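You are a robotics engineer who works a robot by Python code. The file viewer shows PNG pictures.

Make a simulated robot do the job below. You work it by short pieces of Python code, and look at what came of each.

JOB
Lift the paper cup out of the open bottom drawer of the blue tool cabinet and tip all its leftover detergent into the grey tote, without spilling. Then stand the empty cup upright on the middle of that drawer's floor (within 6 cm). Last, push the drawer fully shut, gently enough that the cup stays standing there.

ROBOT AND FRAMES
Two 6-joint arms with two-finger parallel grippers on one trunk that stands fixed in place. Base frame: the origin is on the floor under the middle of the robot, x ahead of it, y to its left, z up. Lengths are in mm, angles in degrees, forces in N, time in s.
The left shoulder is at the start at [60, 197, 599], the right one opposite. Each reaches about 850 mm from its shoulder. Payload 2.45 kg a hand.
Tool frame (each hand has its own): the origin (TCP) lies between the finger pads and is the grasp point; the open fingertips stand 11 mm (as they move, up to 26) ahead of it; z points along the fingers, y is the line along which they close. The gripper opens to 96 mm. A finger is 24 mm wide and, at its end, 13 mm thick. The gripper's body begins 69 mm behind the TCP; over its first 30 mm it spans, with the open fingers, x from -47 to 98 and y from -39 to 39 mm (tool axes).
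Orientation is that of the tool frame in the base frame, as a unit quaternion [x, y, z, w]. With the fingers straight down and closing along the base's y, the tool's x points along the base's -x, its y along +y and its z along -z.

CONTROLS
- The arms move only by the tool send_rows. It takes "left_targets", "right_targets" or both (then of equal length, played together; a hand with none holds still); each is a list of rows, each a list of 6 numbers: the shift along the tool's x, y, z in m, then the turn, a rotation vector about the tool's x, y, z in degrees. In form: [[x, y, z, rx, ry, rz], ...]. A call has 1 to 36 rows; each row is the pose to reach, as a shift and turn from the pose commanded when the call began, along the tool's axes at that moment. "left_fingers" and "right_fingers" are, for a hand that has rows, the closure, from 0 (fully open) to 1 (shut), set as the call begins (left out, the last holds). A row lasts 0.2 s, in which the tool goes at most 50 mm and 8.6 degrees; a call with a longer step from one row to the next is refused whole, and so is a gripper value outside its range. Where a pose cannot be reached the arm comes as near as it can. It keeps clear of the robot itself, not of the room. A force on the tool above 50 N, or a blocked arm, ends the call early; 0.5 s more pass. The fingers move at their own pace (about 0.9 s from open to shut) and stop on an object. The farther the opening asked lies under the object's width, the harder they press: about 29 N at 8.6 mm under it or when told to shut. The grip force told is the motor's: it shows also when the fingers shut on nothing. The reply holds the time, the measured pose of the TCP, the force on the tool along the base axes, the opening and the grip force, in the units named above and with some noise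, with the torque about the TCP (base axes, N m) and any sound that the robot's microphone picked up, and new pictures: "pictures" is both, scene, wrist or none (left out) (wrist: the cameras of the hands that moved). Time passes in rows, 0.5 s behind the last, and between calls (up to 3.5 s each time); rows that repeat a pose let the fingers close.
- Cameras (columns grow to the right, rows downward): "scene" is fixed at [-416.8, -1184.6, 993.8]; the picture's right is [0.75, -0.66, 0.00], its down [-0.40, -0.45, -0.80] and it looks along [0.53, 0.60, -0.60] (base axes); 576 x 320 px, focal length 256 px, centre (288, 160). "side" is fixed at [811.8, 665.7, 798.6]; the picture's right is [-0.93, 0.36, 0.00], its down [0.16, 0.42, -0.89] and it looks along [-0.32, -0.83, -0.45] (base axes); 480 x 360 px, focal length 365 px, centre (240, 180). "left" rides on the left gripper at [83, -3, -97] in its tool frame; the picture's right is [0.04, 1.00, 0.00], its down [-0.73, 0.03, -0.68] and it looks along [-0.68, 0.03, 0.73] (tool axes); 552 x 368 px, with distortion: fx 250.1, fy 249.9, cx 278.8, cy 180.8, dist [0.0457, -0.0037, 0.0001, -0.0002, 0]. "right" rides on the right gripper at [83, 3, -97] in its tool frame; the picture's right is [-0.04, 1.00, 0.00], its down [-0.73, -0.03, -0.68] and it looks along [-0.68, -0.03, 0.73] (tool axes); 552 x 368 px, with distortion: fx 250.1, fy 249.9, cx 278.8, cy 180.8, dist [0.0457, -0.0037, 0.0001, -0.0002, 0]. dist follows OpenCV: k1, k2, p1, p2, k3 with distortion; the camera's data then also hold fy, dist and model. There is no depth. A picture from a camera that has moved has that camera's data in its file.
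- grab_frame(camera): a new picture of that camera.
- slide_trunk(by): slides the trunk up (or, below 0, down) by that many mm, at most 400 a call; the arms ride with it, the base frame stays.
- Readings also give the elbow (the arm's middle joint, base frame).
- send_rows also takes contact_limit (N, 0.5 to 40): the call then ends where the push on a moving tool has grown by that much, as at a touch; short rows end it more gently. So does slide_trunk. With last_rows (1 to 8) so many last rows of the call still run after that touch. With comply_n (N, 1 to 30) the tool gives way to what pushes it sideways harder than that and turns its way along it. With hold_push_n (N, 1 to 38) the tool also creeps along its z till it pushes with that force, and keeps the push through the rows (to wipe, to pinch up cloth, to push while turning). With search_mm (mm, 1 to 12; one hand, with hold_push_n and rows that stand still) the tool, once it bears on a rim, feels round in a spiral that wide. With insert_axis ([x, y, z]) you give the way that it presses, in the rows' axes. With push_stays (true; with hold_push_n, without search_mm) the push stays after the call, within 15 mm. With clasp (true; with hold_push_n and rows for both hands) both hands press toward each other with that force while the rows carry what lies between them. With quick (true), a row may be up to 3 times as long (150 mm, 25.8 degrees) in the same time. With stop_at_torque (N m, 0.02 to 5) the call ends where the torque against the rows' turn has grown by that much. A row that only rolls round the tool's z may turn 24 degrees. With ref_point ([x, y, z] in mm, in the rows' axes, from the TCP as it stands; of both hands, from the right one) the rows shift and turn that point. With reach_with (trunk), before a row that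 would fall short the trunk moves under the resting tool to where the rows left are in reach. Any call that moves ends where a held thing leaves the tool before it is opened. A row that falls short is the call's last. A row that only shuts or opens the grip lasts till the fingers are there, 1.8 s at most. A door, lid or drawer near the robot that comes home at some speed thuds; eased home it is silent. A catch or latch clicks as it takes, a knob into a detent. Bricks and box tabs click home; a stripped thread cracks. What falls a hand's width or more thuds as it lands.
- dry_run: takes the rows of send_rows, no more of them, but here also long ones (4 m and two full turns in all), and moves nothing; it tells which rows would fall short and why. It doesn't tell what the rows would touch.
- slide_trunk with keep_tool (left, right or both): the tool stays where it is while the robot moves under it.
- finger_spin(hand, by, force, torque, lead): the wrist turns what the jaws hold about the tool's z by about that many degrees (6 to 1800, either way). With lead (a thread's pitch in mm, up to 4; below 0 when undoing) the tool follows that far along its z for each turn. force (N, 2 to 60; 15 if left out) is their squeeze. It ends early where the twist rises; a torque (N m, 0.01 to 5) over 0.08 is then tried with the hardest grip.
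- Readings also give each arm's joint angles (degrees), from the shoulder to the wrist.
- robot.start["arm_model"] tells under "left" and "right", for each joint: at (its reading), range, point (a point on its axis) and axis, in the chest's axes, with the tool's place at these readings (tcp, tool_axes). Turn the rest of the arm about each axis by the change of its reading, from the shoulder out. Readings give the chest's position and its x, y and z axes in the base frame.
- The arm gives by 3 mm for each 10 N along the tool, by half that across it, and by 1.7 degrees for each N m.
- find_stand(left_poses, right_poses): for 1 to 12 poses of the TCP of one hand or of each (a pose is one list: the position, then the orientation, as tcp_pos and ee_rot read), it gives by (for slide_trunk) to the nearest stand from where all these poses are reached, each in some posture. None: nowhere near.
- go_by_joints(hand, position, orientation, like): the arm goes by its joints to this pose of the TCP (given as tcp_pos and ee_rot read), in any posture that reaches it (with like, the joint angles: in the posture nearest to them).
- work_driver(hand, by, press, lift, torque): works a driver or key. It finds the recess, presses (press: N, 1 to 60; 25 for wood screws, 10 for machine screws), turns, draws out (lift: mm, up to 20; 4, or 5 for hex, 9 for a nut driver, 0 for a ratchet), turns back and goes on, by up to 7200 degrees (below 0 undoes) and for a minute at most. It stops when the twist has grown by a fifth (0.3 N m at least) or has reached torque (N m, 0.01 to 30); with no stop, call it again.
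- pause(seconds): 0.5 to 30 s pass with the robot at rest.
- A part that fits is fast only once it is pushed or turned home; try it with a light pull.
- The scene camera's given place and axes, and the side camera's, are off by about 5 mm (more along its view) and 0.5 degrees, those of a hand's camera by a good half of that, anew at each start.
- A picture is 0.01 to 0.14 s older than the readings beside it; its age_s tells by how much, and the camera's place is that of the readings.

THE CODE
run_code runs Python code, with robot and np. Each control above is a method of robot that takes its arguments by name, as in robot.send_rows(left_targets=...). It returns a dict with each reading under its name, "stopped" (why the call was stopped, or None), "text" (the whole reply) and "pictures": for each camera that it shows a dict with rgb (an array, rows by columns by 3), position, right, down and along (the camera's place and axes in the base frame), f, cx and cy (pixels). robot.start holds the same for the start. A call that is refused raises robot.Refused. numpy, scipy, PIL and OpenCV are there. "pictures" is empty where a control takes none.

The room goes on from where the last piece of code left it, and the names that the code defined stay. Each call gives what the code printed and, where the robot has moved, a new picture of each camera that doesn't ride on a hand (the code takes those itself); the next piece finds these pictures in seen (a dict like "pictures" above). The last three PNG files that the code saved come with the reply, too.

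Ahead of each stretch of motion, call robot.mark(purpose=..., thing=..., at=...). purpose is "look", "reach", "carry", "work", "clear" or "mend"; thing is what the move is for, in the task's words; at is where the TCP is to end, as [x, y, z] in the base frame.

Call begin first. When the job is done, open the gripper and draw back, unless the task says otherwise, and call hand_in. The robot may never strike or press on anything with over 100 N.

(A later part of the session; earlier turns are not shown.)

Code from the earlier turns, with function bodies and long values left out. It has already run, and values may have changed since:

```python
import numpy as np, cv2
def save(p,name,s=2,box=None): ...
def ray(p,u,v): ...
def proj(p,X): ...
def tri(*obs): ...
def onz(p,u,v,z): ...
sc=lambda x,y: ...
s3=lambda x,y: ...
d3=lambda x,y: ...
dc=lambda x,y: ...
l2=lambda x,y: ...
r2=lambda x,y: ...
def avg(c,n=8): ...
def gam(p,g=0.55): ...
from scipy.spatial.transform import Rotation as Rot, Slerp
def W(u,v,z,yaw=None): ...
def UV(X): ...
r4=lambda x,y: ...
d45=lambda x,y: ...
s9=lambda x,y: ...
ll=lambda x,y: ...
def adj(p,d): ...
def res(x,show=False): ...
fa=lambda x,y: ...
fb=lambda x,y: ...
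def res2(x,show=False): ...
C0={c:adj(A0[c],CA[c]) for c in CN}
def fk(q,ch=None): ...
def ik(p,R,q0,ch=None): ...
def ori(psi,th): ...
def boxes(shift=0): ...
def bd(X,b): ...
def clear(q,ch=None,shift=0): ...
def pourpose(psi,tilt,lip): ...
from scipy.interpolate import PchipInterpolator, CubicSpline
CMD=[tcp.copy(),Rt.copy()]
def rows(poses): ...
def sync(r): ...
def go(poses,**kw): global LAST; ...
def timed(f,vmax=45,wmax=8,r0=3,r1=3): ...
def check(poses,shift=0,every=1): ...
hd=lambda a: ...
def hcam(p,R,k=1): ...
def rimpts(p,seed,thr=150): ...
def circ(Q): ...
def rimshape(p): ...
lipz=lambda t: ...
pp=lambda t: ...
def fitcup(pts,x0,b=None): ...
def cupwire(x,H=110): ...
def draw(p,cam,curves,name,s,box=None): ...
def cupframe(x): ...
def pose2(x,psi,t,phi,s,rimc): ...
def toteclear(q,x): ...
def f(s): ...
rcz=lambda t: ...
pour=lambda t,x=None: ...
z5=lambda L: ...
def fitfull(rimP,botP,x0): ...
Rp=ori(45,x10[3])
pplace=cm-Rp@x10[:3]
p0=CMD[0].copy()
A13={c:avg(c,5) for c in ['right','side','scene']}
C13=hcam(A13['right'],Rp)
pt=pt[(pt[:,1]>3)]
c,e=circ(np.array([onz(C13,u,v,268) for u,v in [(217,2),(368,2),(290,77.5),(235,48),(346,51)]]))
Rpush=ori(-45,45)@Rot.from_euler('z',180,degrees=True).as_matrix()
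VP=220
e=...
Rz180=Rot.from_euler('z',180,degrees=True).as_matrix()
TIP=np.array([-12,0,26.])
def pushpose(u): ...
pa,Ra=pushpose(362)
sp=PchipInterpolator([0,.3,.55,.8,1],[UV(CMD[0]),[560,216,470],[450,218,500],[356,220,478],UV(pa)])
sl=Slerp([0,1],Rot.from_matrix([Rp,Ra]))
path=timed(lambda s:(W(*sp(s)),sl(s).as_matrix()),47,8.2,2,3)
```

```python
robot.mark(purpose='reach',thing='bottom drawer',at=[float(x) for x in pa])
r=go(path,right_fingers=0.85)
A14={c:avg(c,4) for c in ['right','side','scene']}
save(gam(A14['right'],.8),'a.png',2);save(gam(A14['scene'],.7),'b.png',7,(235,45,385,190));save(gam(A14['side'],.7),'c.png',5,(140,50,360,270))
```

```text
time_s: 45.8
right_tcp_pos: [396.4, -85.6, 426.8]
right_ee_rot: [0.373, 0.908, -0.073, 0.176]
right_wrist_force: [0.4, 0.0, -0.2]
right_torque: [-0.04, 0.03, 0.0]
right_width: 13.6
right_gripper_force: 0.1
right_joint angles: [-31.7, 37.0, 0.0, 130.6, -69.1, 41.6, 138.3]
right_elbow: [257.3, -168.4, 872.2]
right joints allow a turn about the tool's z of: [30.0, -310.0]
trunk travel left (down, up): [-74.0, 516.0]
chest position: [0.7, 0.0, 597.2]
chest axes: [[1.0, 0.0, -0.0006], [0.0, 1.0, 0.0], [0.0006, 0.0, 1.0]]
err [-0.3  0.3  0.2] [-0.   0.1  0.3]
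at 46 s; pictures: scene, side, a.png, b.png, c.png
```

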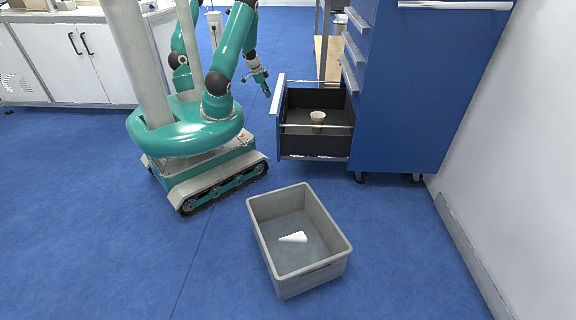

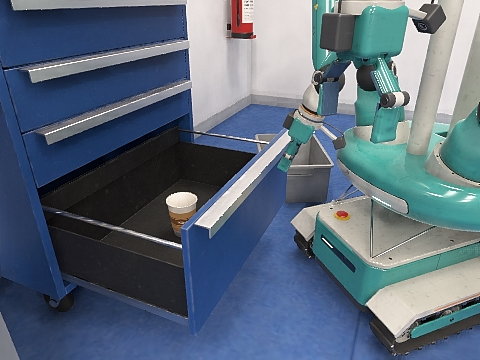

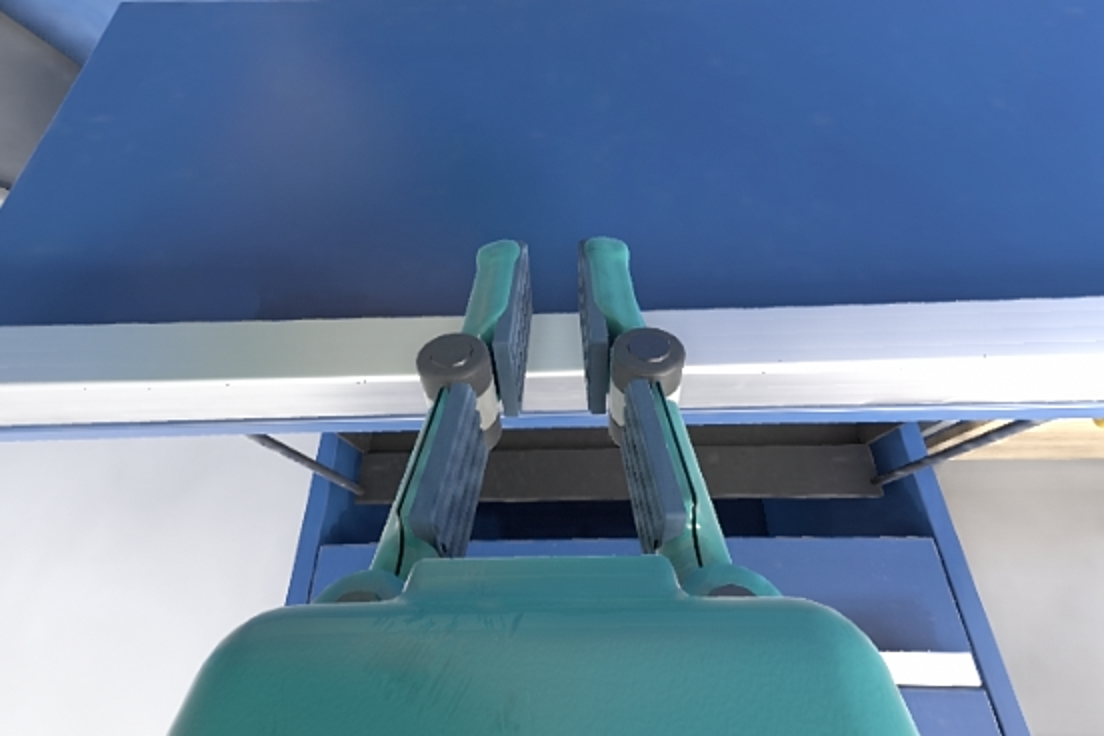

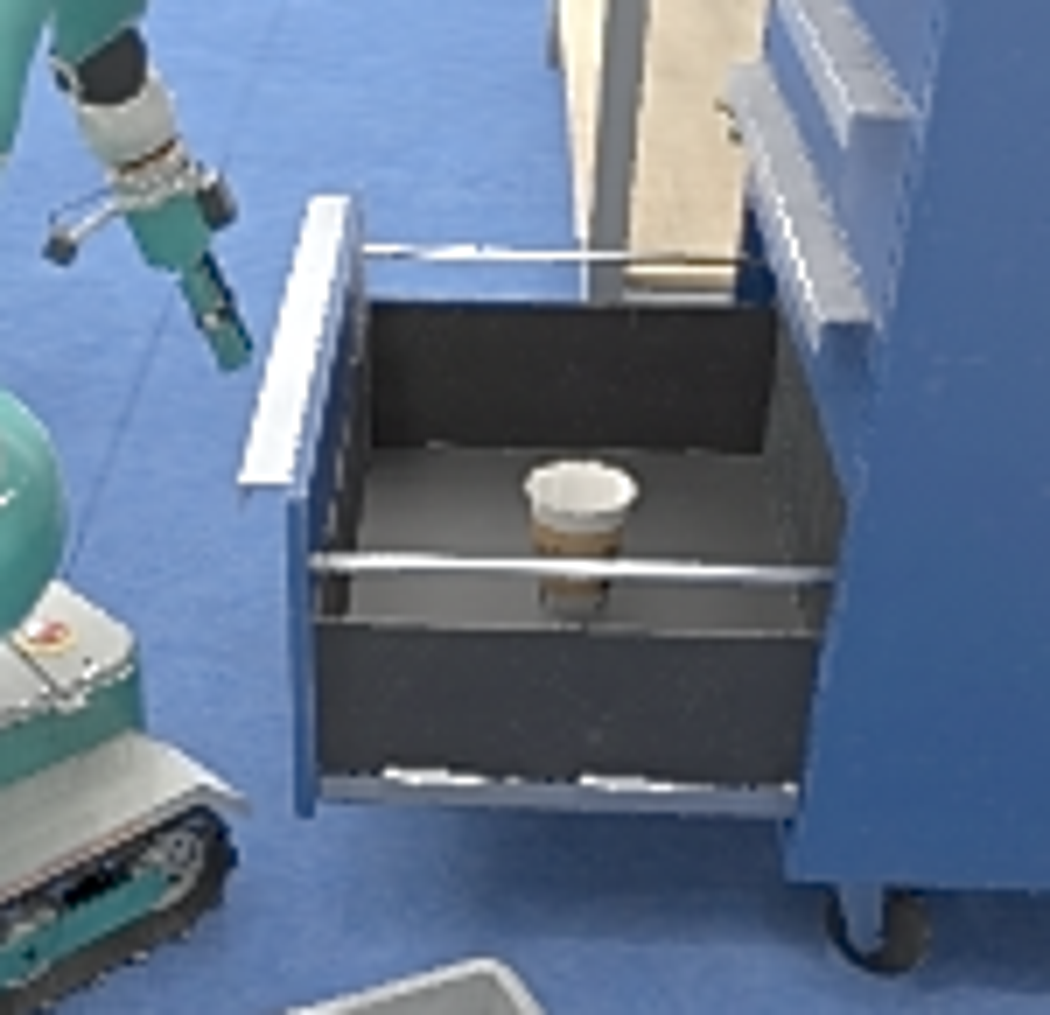

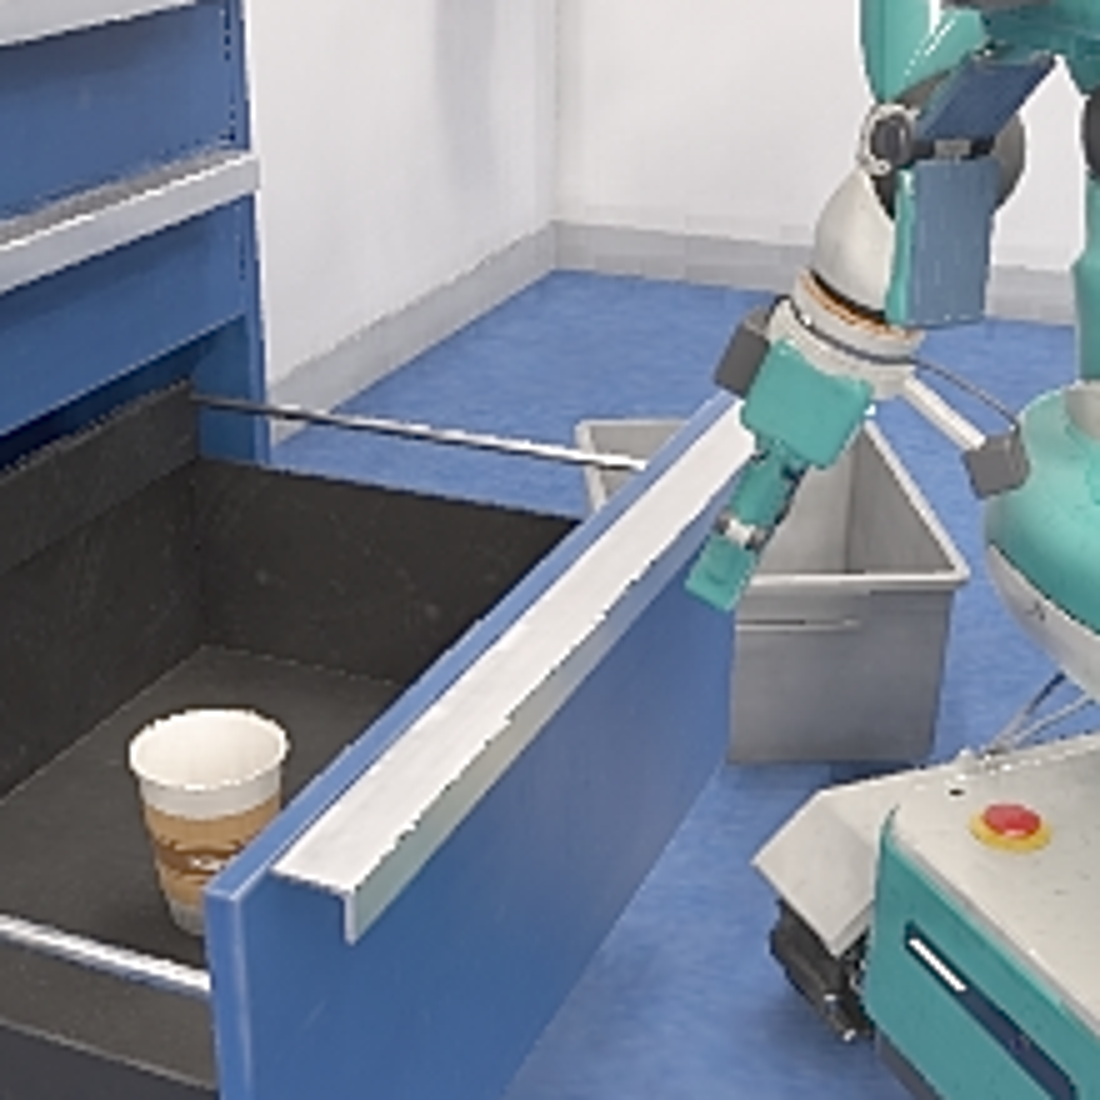

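```python
C14=hcam(A14['right'],Ra)
def onu(p,x,y,u):
    o,d=ray(p,x,y);o=UV(o);d=UV(d);return o+d*(u-o[0])/d[0]
lo,hi=onu(C14,277,157,384),onu(C14,277,187,384);print(lo,hi)
assert lo[2]-2<407<hi[2]+2
steps=[4,6,5,5,4,4,5,7,9,11,13,14,14,14,13,11,9,6,3]
us=362+np.cumsum(steps);print(us[-1])
robot.mark(purpose='work',thing='bottom drawer',at=[float(x) for x in pushpose(758)[0]])
r=go([pushpose(u) for u in us])
A15={c:avg(c,4) for c in ['right','side','scene']}
save(gam(A15['right'],.8),'a.png',2);save(gam(A15['scene'],.7),'b.png',7,(235,45,385,190));save(gam(A15['side'],.7),'c.png',3.5,(0,50,330,340))
```

```text
[384.  215.6 398.1] [384.  215.3 421.3]
519
time_s: 49.8
right_tcp_pos: [505.2, -195.6, 424.9]
right_ee_rot: [0.37, 0.895, -0.096, 0.229]
right_wrist_force: [-4.8, 3.6, -0.9]
right_torque: [0.04, 0.1, -0.03]
right_width: 13.6
right_gripper_force: 0.2
right_joint angles: [-12.3, 38.0, 0.0, 119.1, -82.3, 43.3, 126.8]
right_elbow: [287.6, -232.9, 843.3]
right joints allow a turn about the tool's z of: [40.0, -300.0]
trunk travel left (down, up): [-74.0, 516.0]
chest position: [0.7, 0.0, 597.2]
chest axes: [[1.0, 0.0, -0.0006], [0.0, 1.0, -0.0001], [0.0006, 0.0001, 1.0]]
err [-0.9 -0.2  1. ] [0.2 0.4 0. ]
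at 50 s; pictures: scene, side, a.png, b.png, c.png
```

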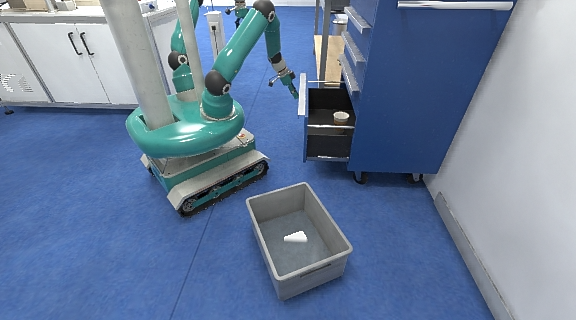

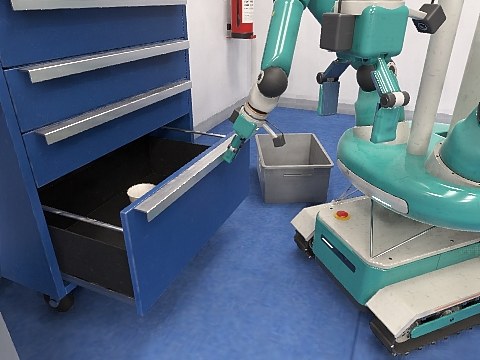

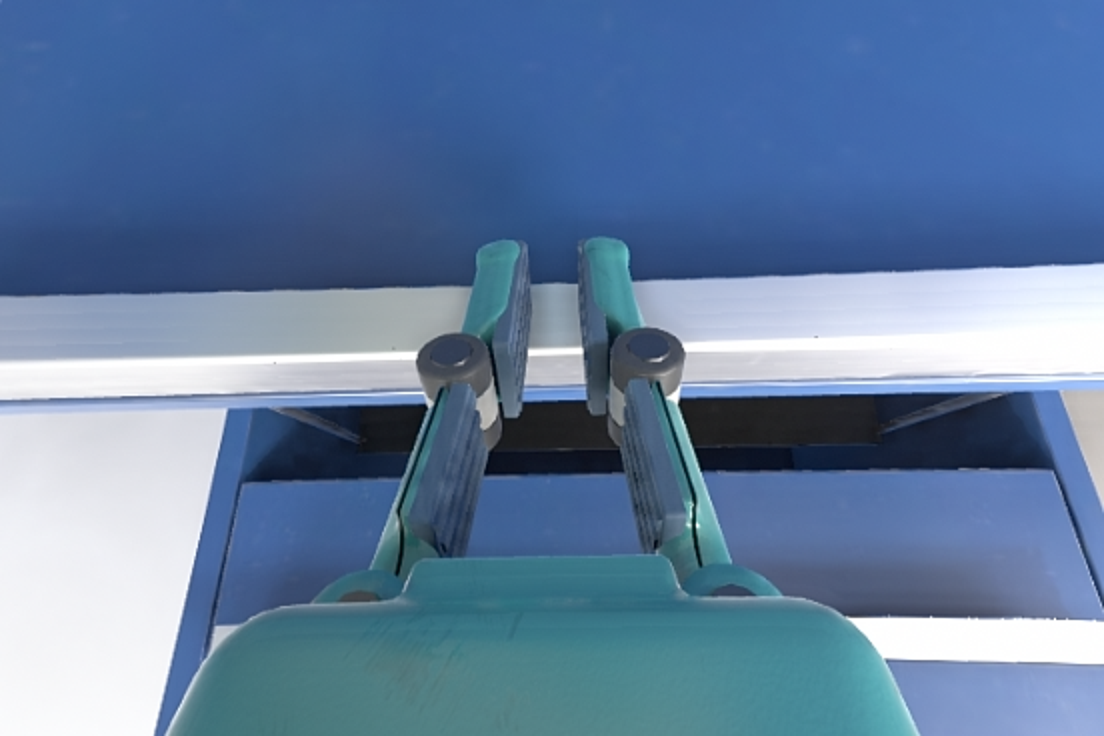

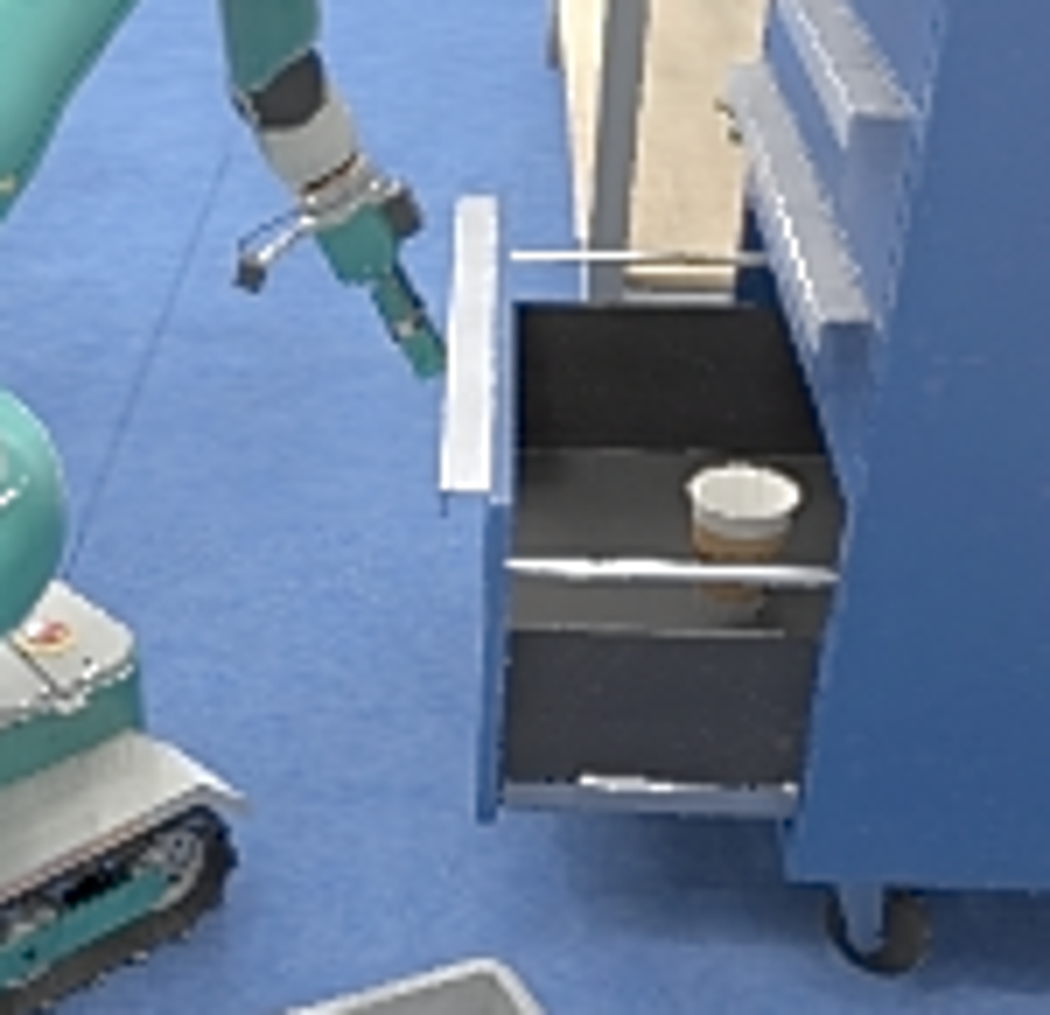

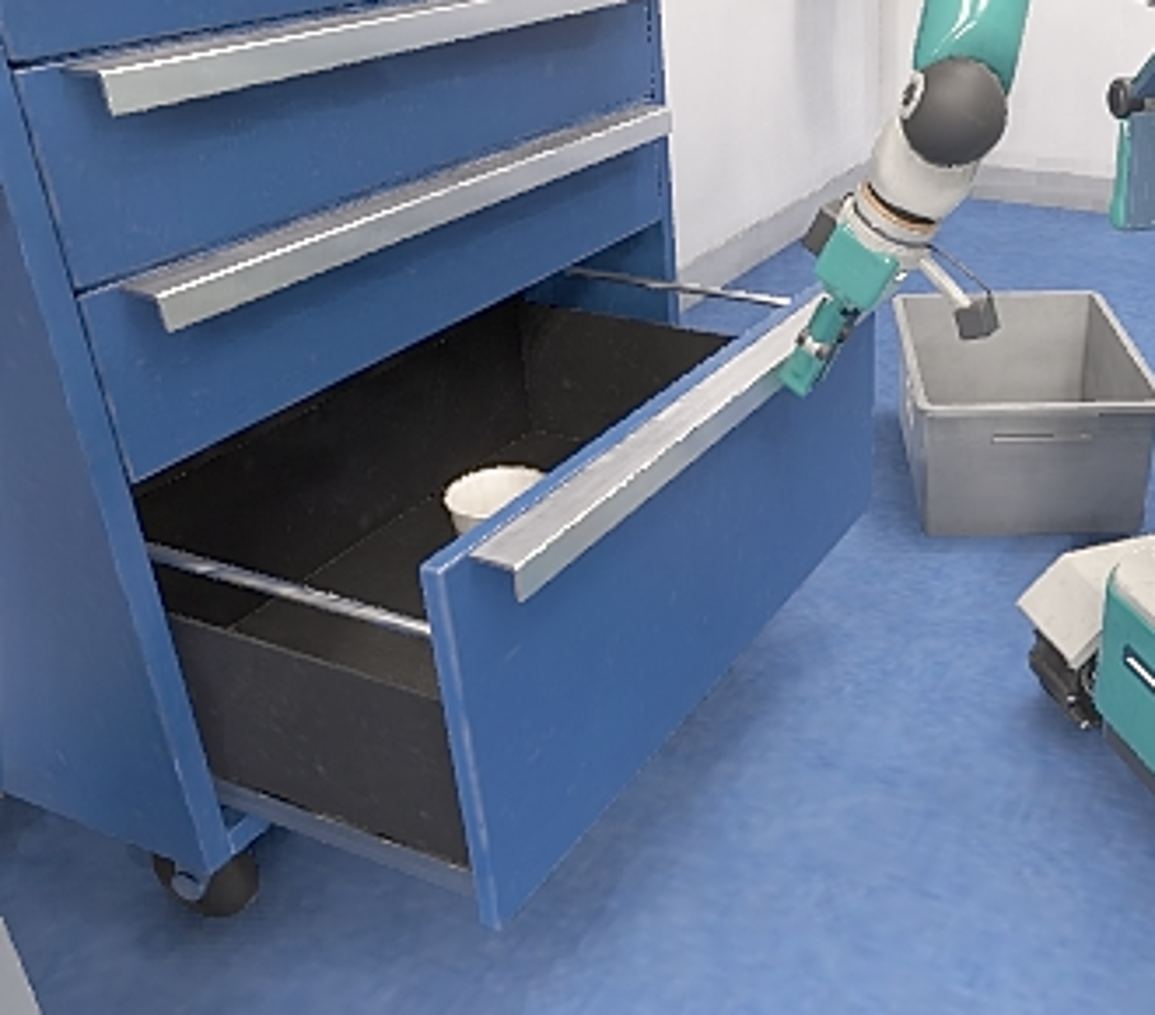

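```python
steps=[3,6,9,12]+[14]*10+[12,10,8,5,4]
us=519+np.cumsum(steps);print(us[-1])
r=go([pushpose(u) for u in us])
if not r['stopped']:
    us2=us[-1]+np.cumsum([4,4,4,4,3,3]+[2]*9)
    r=go([pushpose(u) for u in us2],contact_limit=10)
print('tip',UV(np.array(r['right_tcp_pos'])+Rot.from_quat(r['right_ee_rot']).as_matrix()@TIP))
A16={c:avg(c,4) for c in ['right','side','scene']}
save(gam(A16['right'],.8),'a.png',2);save(gam(A16['scene'],.7),'b.png',7,(280,20,430,190));save(gam(A16['side'],.7),'c.png',4,(0,30,280,320))
```

```text
728
time_s: 53.9
right_tcp_pos: [650.6, -339.6, 418.8]
right_ee_rot: [0.359, 0.869, -0.131, 0.313]
right_wrist_force: [-1.5, 3.9, -0.2]
right_torque: [0.04, 0.04, 0.0]
right_width: 13.6
right_gripper_force: 0.0
right_joint angles: [5.0, 48.5, 0.0, 89.3, -89.7, 40.3, 108.1]
right_elbow: [333.7, -285.0, 775.8]
right joints allow a turn about the tool's z of: [60.0, -280.0]
trunk travel left (down, up): [-74.0, 516.0]
chest position: [0.8, 0.0, 597.2]
chest axes: [[1.0, 0.0, -0.0007], [0.0, 1.0, -0.0001], [0.0007, 0.0001, 1.0]]
err [-1.2  1.7 -0.4] [0.1 0.3 0. ]
time_s: 56.6
right_tcp_pos: [669.3, -358.9, 420.5]
right_ee_rot: [0.36, 0.869, -0.13, 0.314]
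right_wrist_force: [-0.9, 0.5, 0.0]
right_torque: [0.01, 0.02, -0.02]
right_width: 13.6
right_gripper_force: 0.1
right_joint angles: [6.8, 50.7, 0.0, 82.7, -85.9, 39.2, 101.5]
right_elbow: [341.0, -291.4, 761.9]
right joints allow a turn about the tool's z of: [70.0, -270.0]
trunk travel left (down, up): [-74.0, 516.0]
chest position: [0.8, 0.0, 597.2]
chest axes: [[1.0, 0.0, -0.0008], [0.0, 1.0, 0.0], [0.0008, 0.0, 1.0]]
heard: click
stopped in row 11 (right hand): the force on the tool changed by as much as was asked; the commanded pose now lies on the row's line, as far along as the tool got
tip [752.8 219.9 408.2]
at 57 s; pictures: scene, side, a.png, b.png, c.png
```

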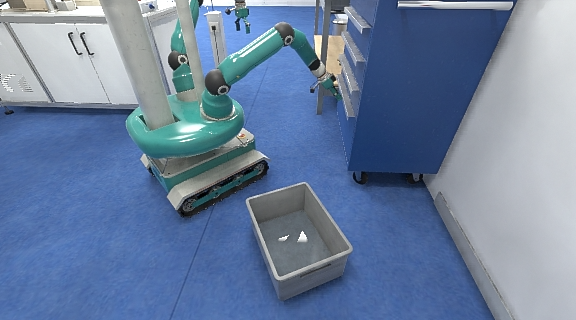

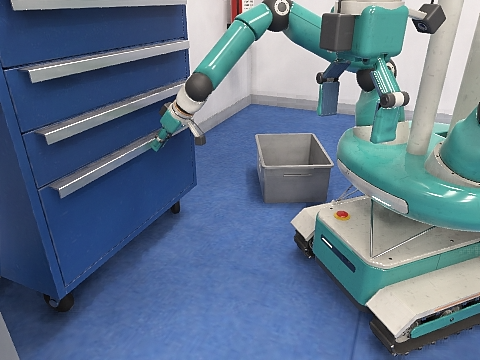

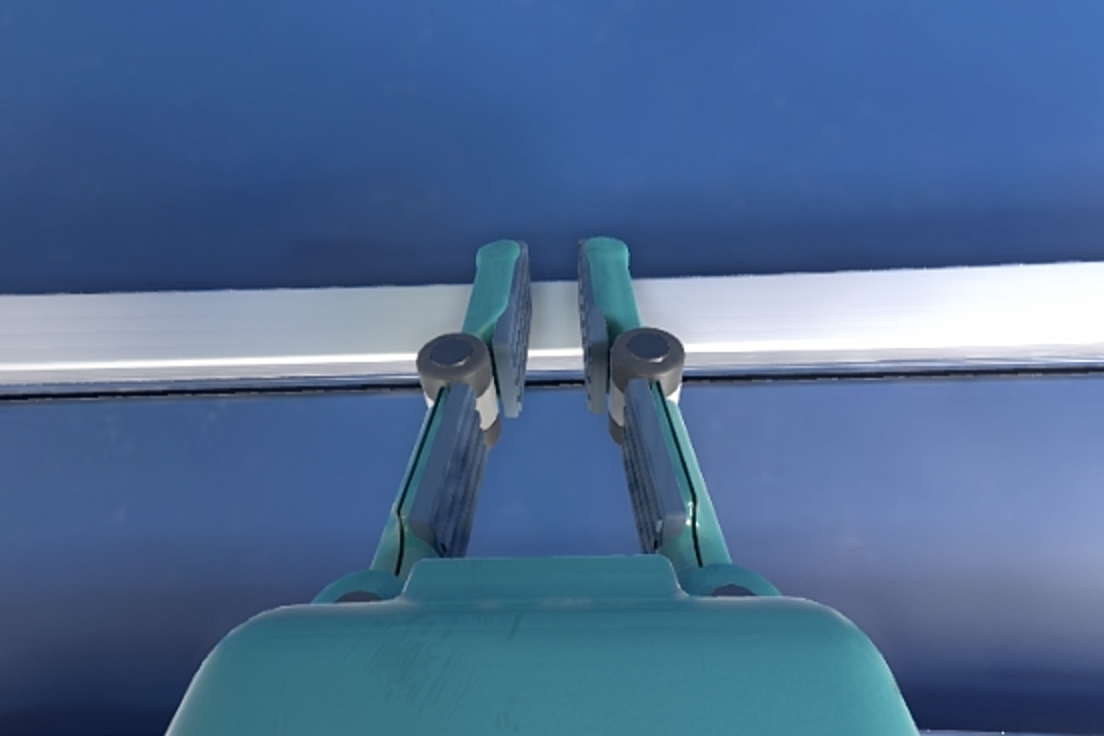

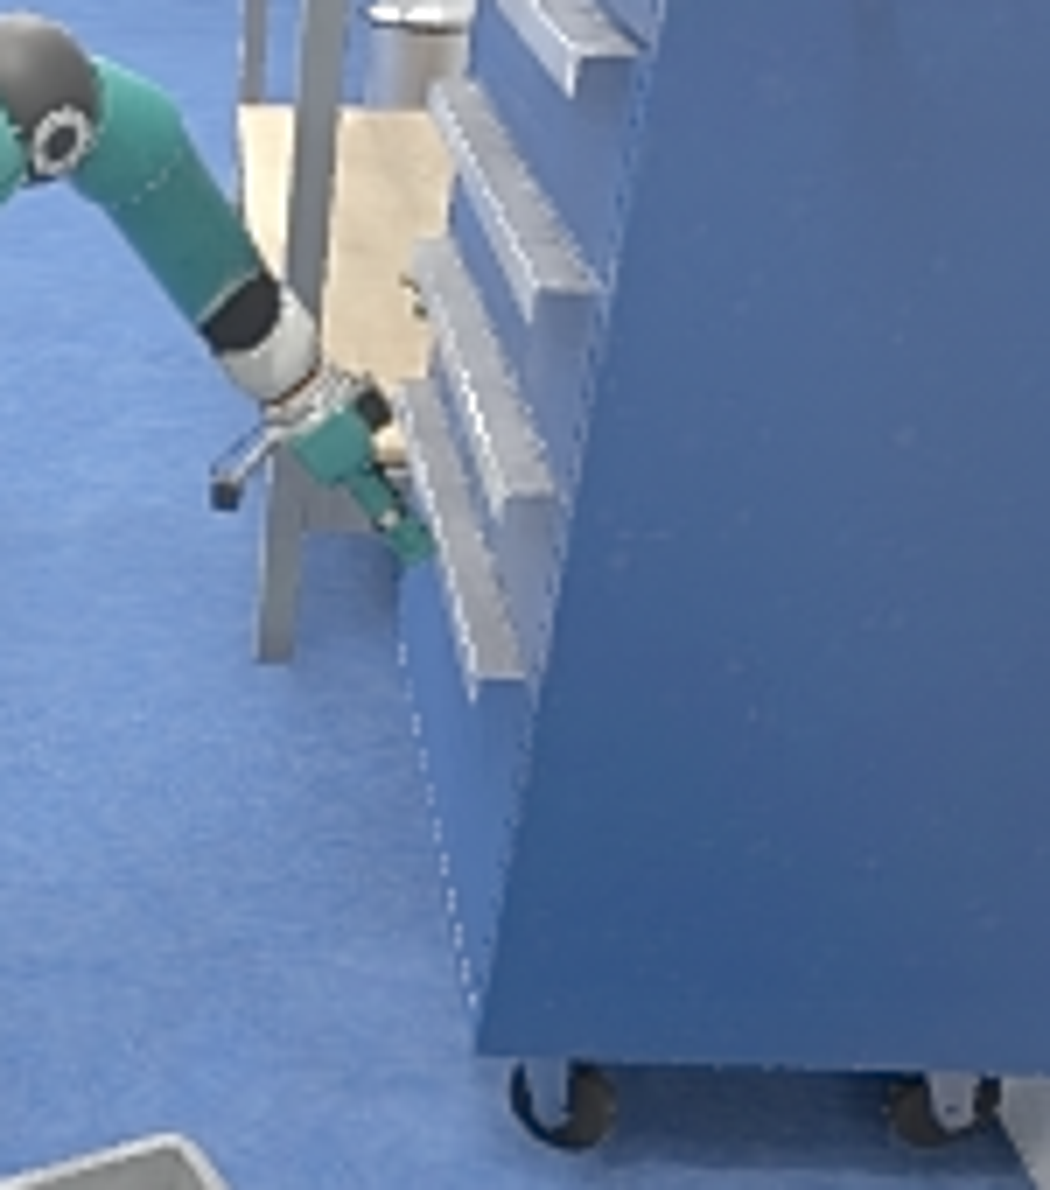

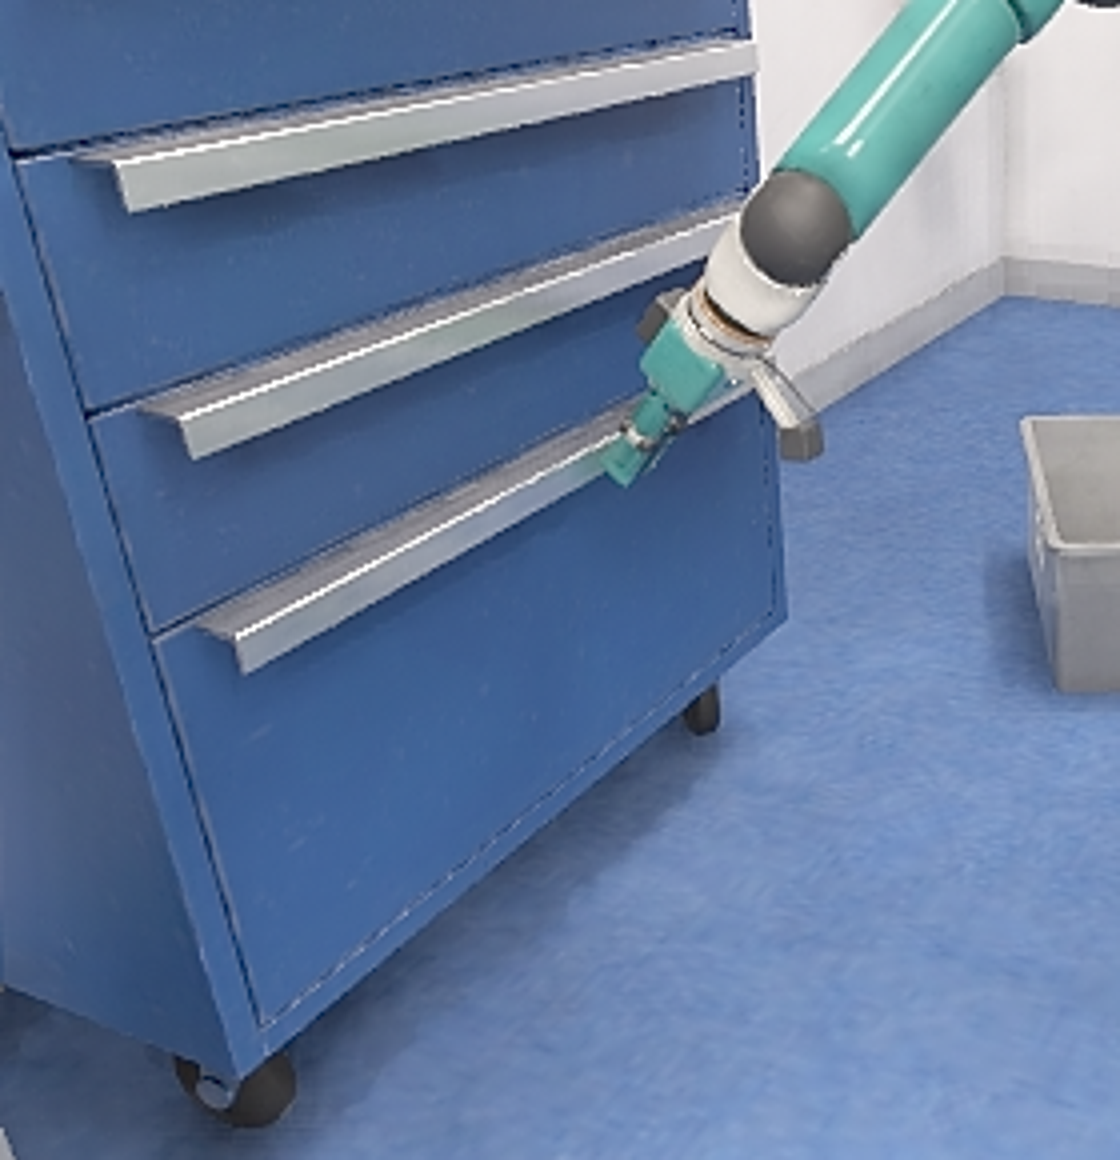

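```python
p0,R0=CMD[0].copy(),CMD[1].copy();pe=p0+W(-150,0,90)
robot.mark(purpose='clear',thing='bottom drawer',at=[float(x) for x in pe])
r=go(timed(lambda s:(p0+(pe-p0)*s,R0),42,8,2,2),right_fingers=0)
A17={c:avg(c,5) for c in ['side','scene']}
save(A17['scene'],'a.png',3);save(gam(A17['side'],.7),'b.png',6,(0,100,130,320))
```

```text
time_s: 58.4
right_tcp_pos: [562.7, -252.4, 508.6]
right_ee_rot: [0.36, 0.868, -0.131, 0.315]
right_wrist_force: [-0.5, 0.1, -0.1]
right_torque: [0.01, 0.0, 0.02]
right_width: 95.9
right_gripper_force: 0.1
right_joint angles: [-9.9, 31.7, 0.0, 110.8, -83.8, 49.5, 115.8]
right_elbow: [265.7, -256.3, 861.5]
right joints allow a turn about the tool's z of: [50.0, -280.0]
trunk travel left (down, up): [-74.0, 516.0]
chest position: [0.7, 0.0, 597.2]
chest axes: [[1.0, 0.0, -0.0007], [0.0, 1.0, 0.0], [0.0007, 0.0, 1.0]]
err [-0.6  0.4 -1.9] [-0.2 -0.1 -0.1]
at 58 s; pictures: scene, side, a.png, b.png
```

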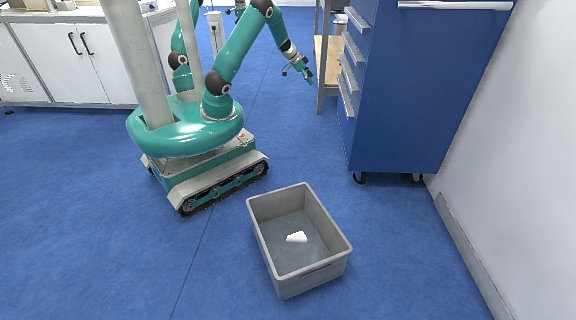

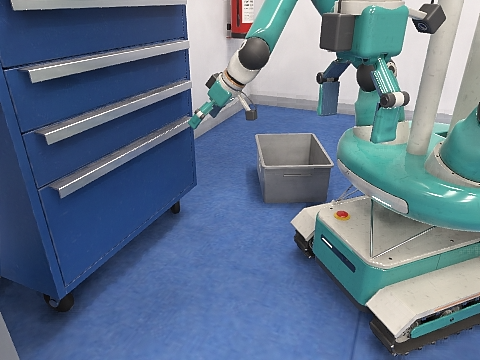

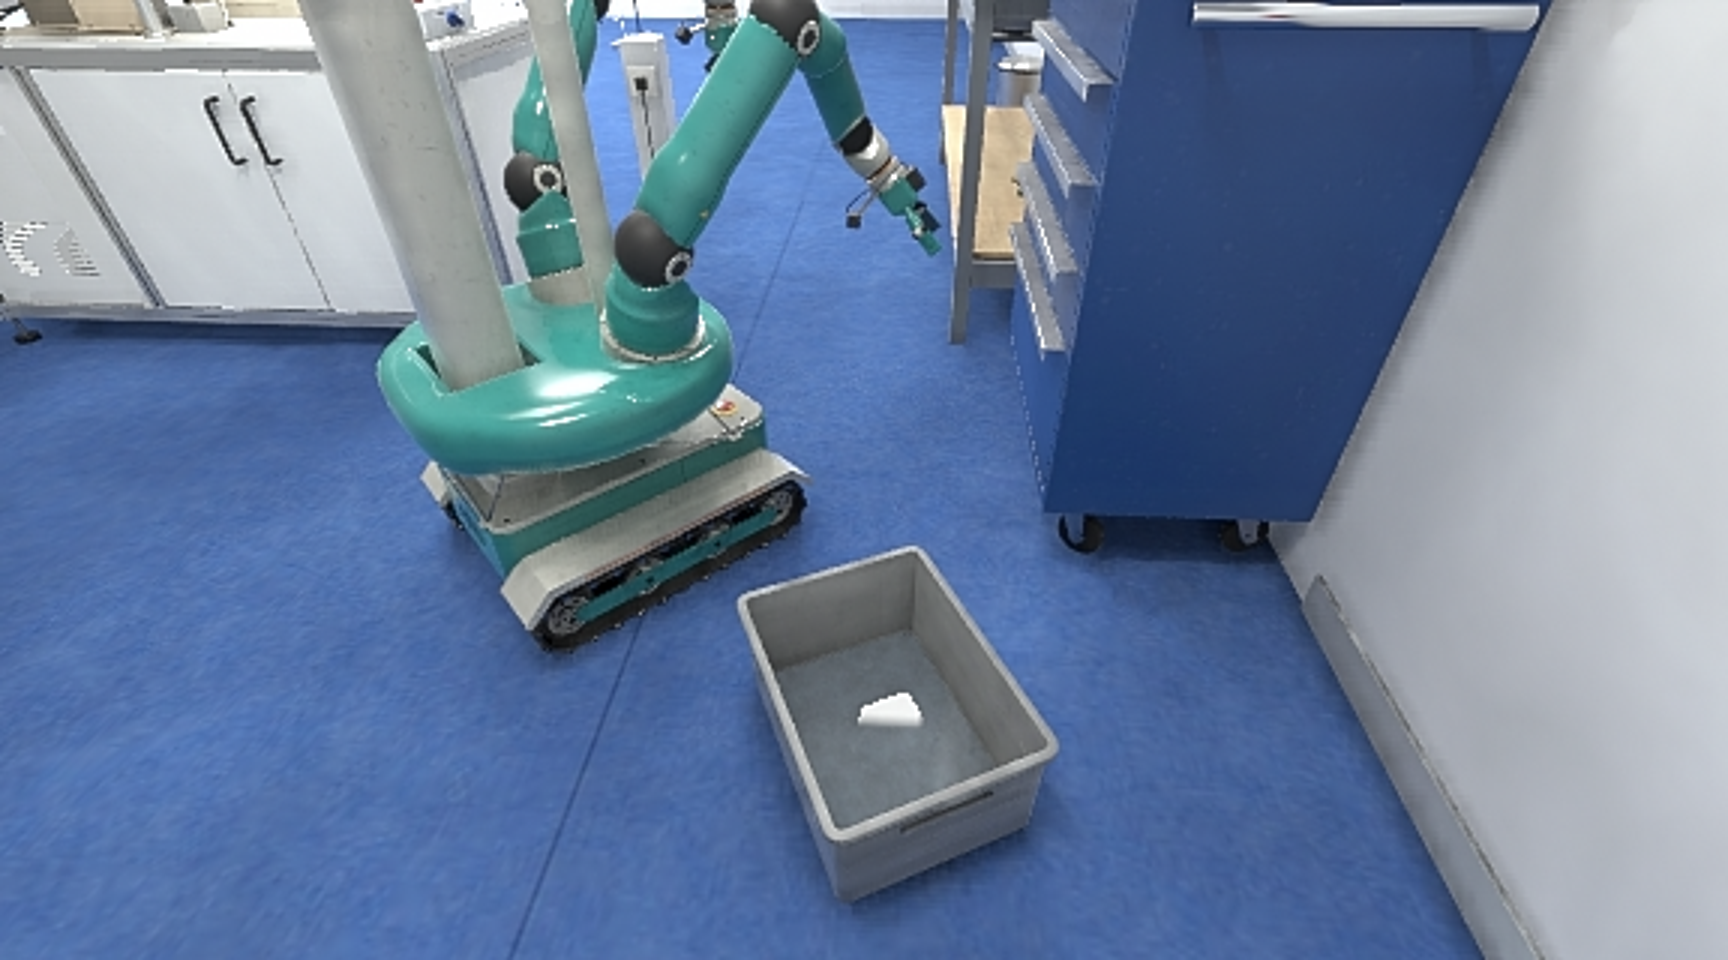

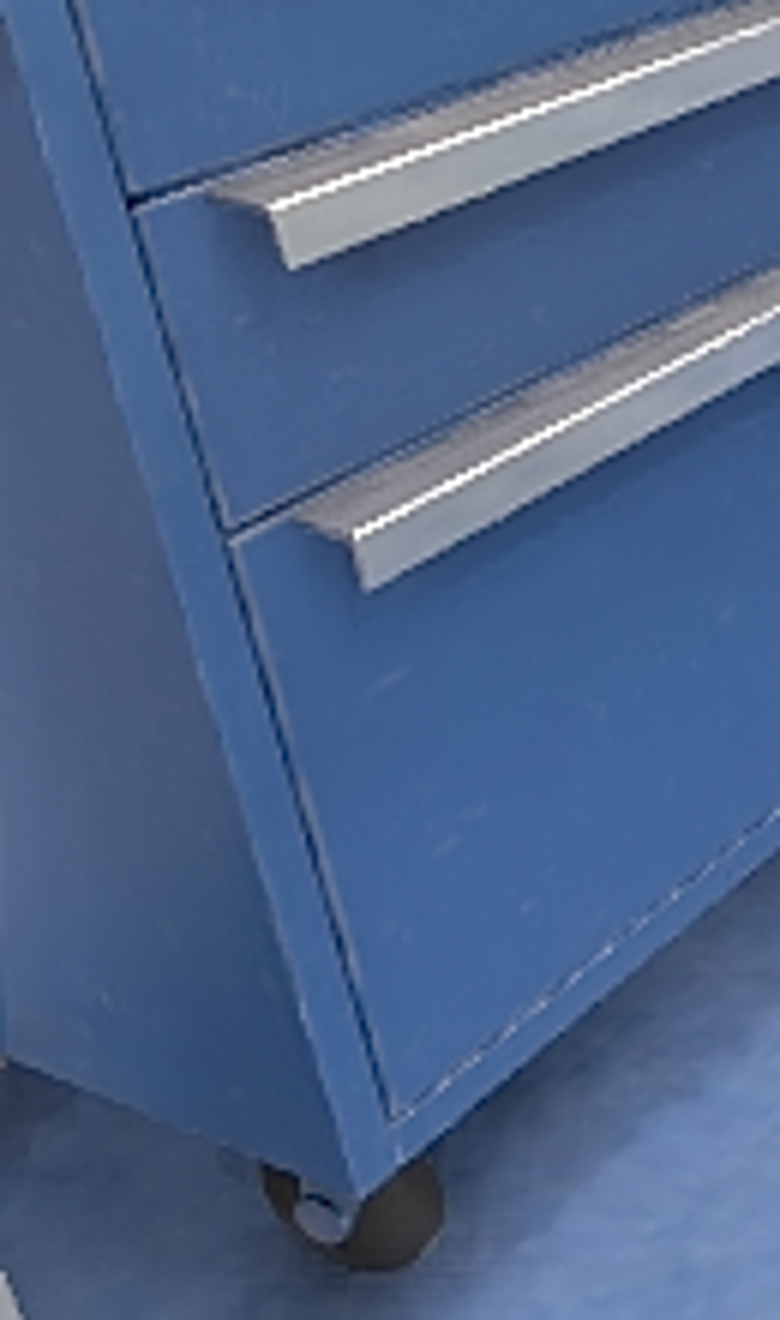

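Request:
hand_in()

```text
Handed in.
```

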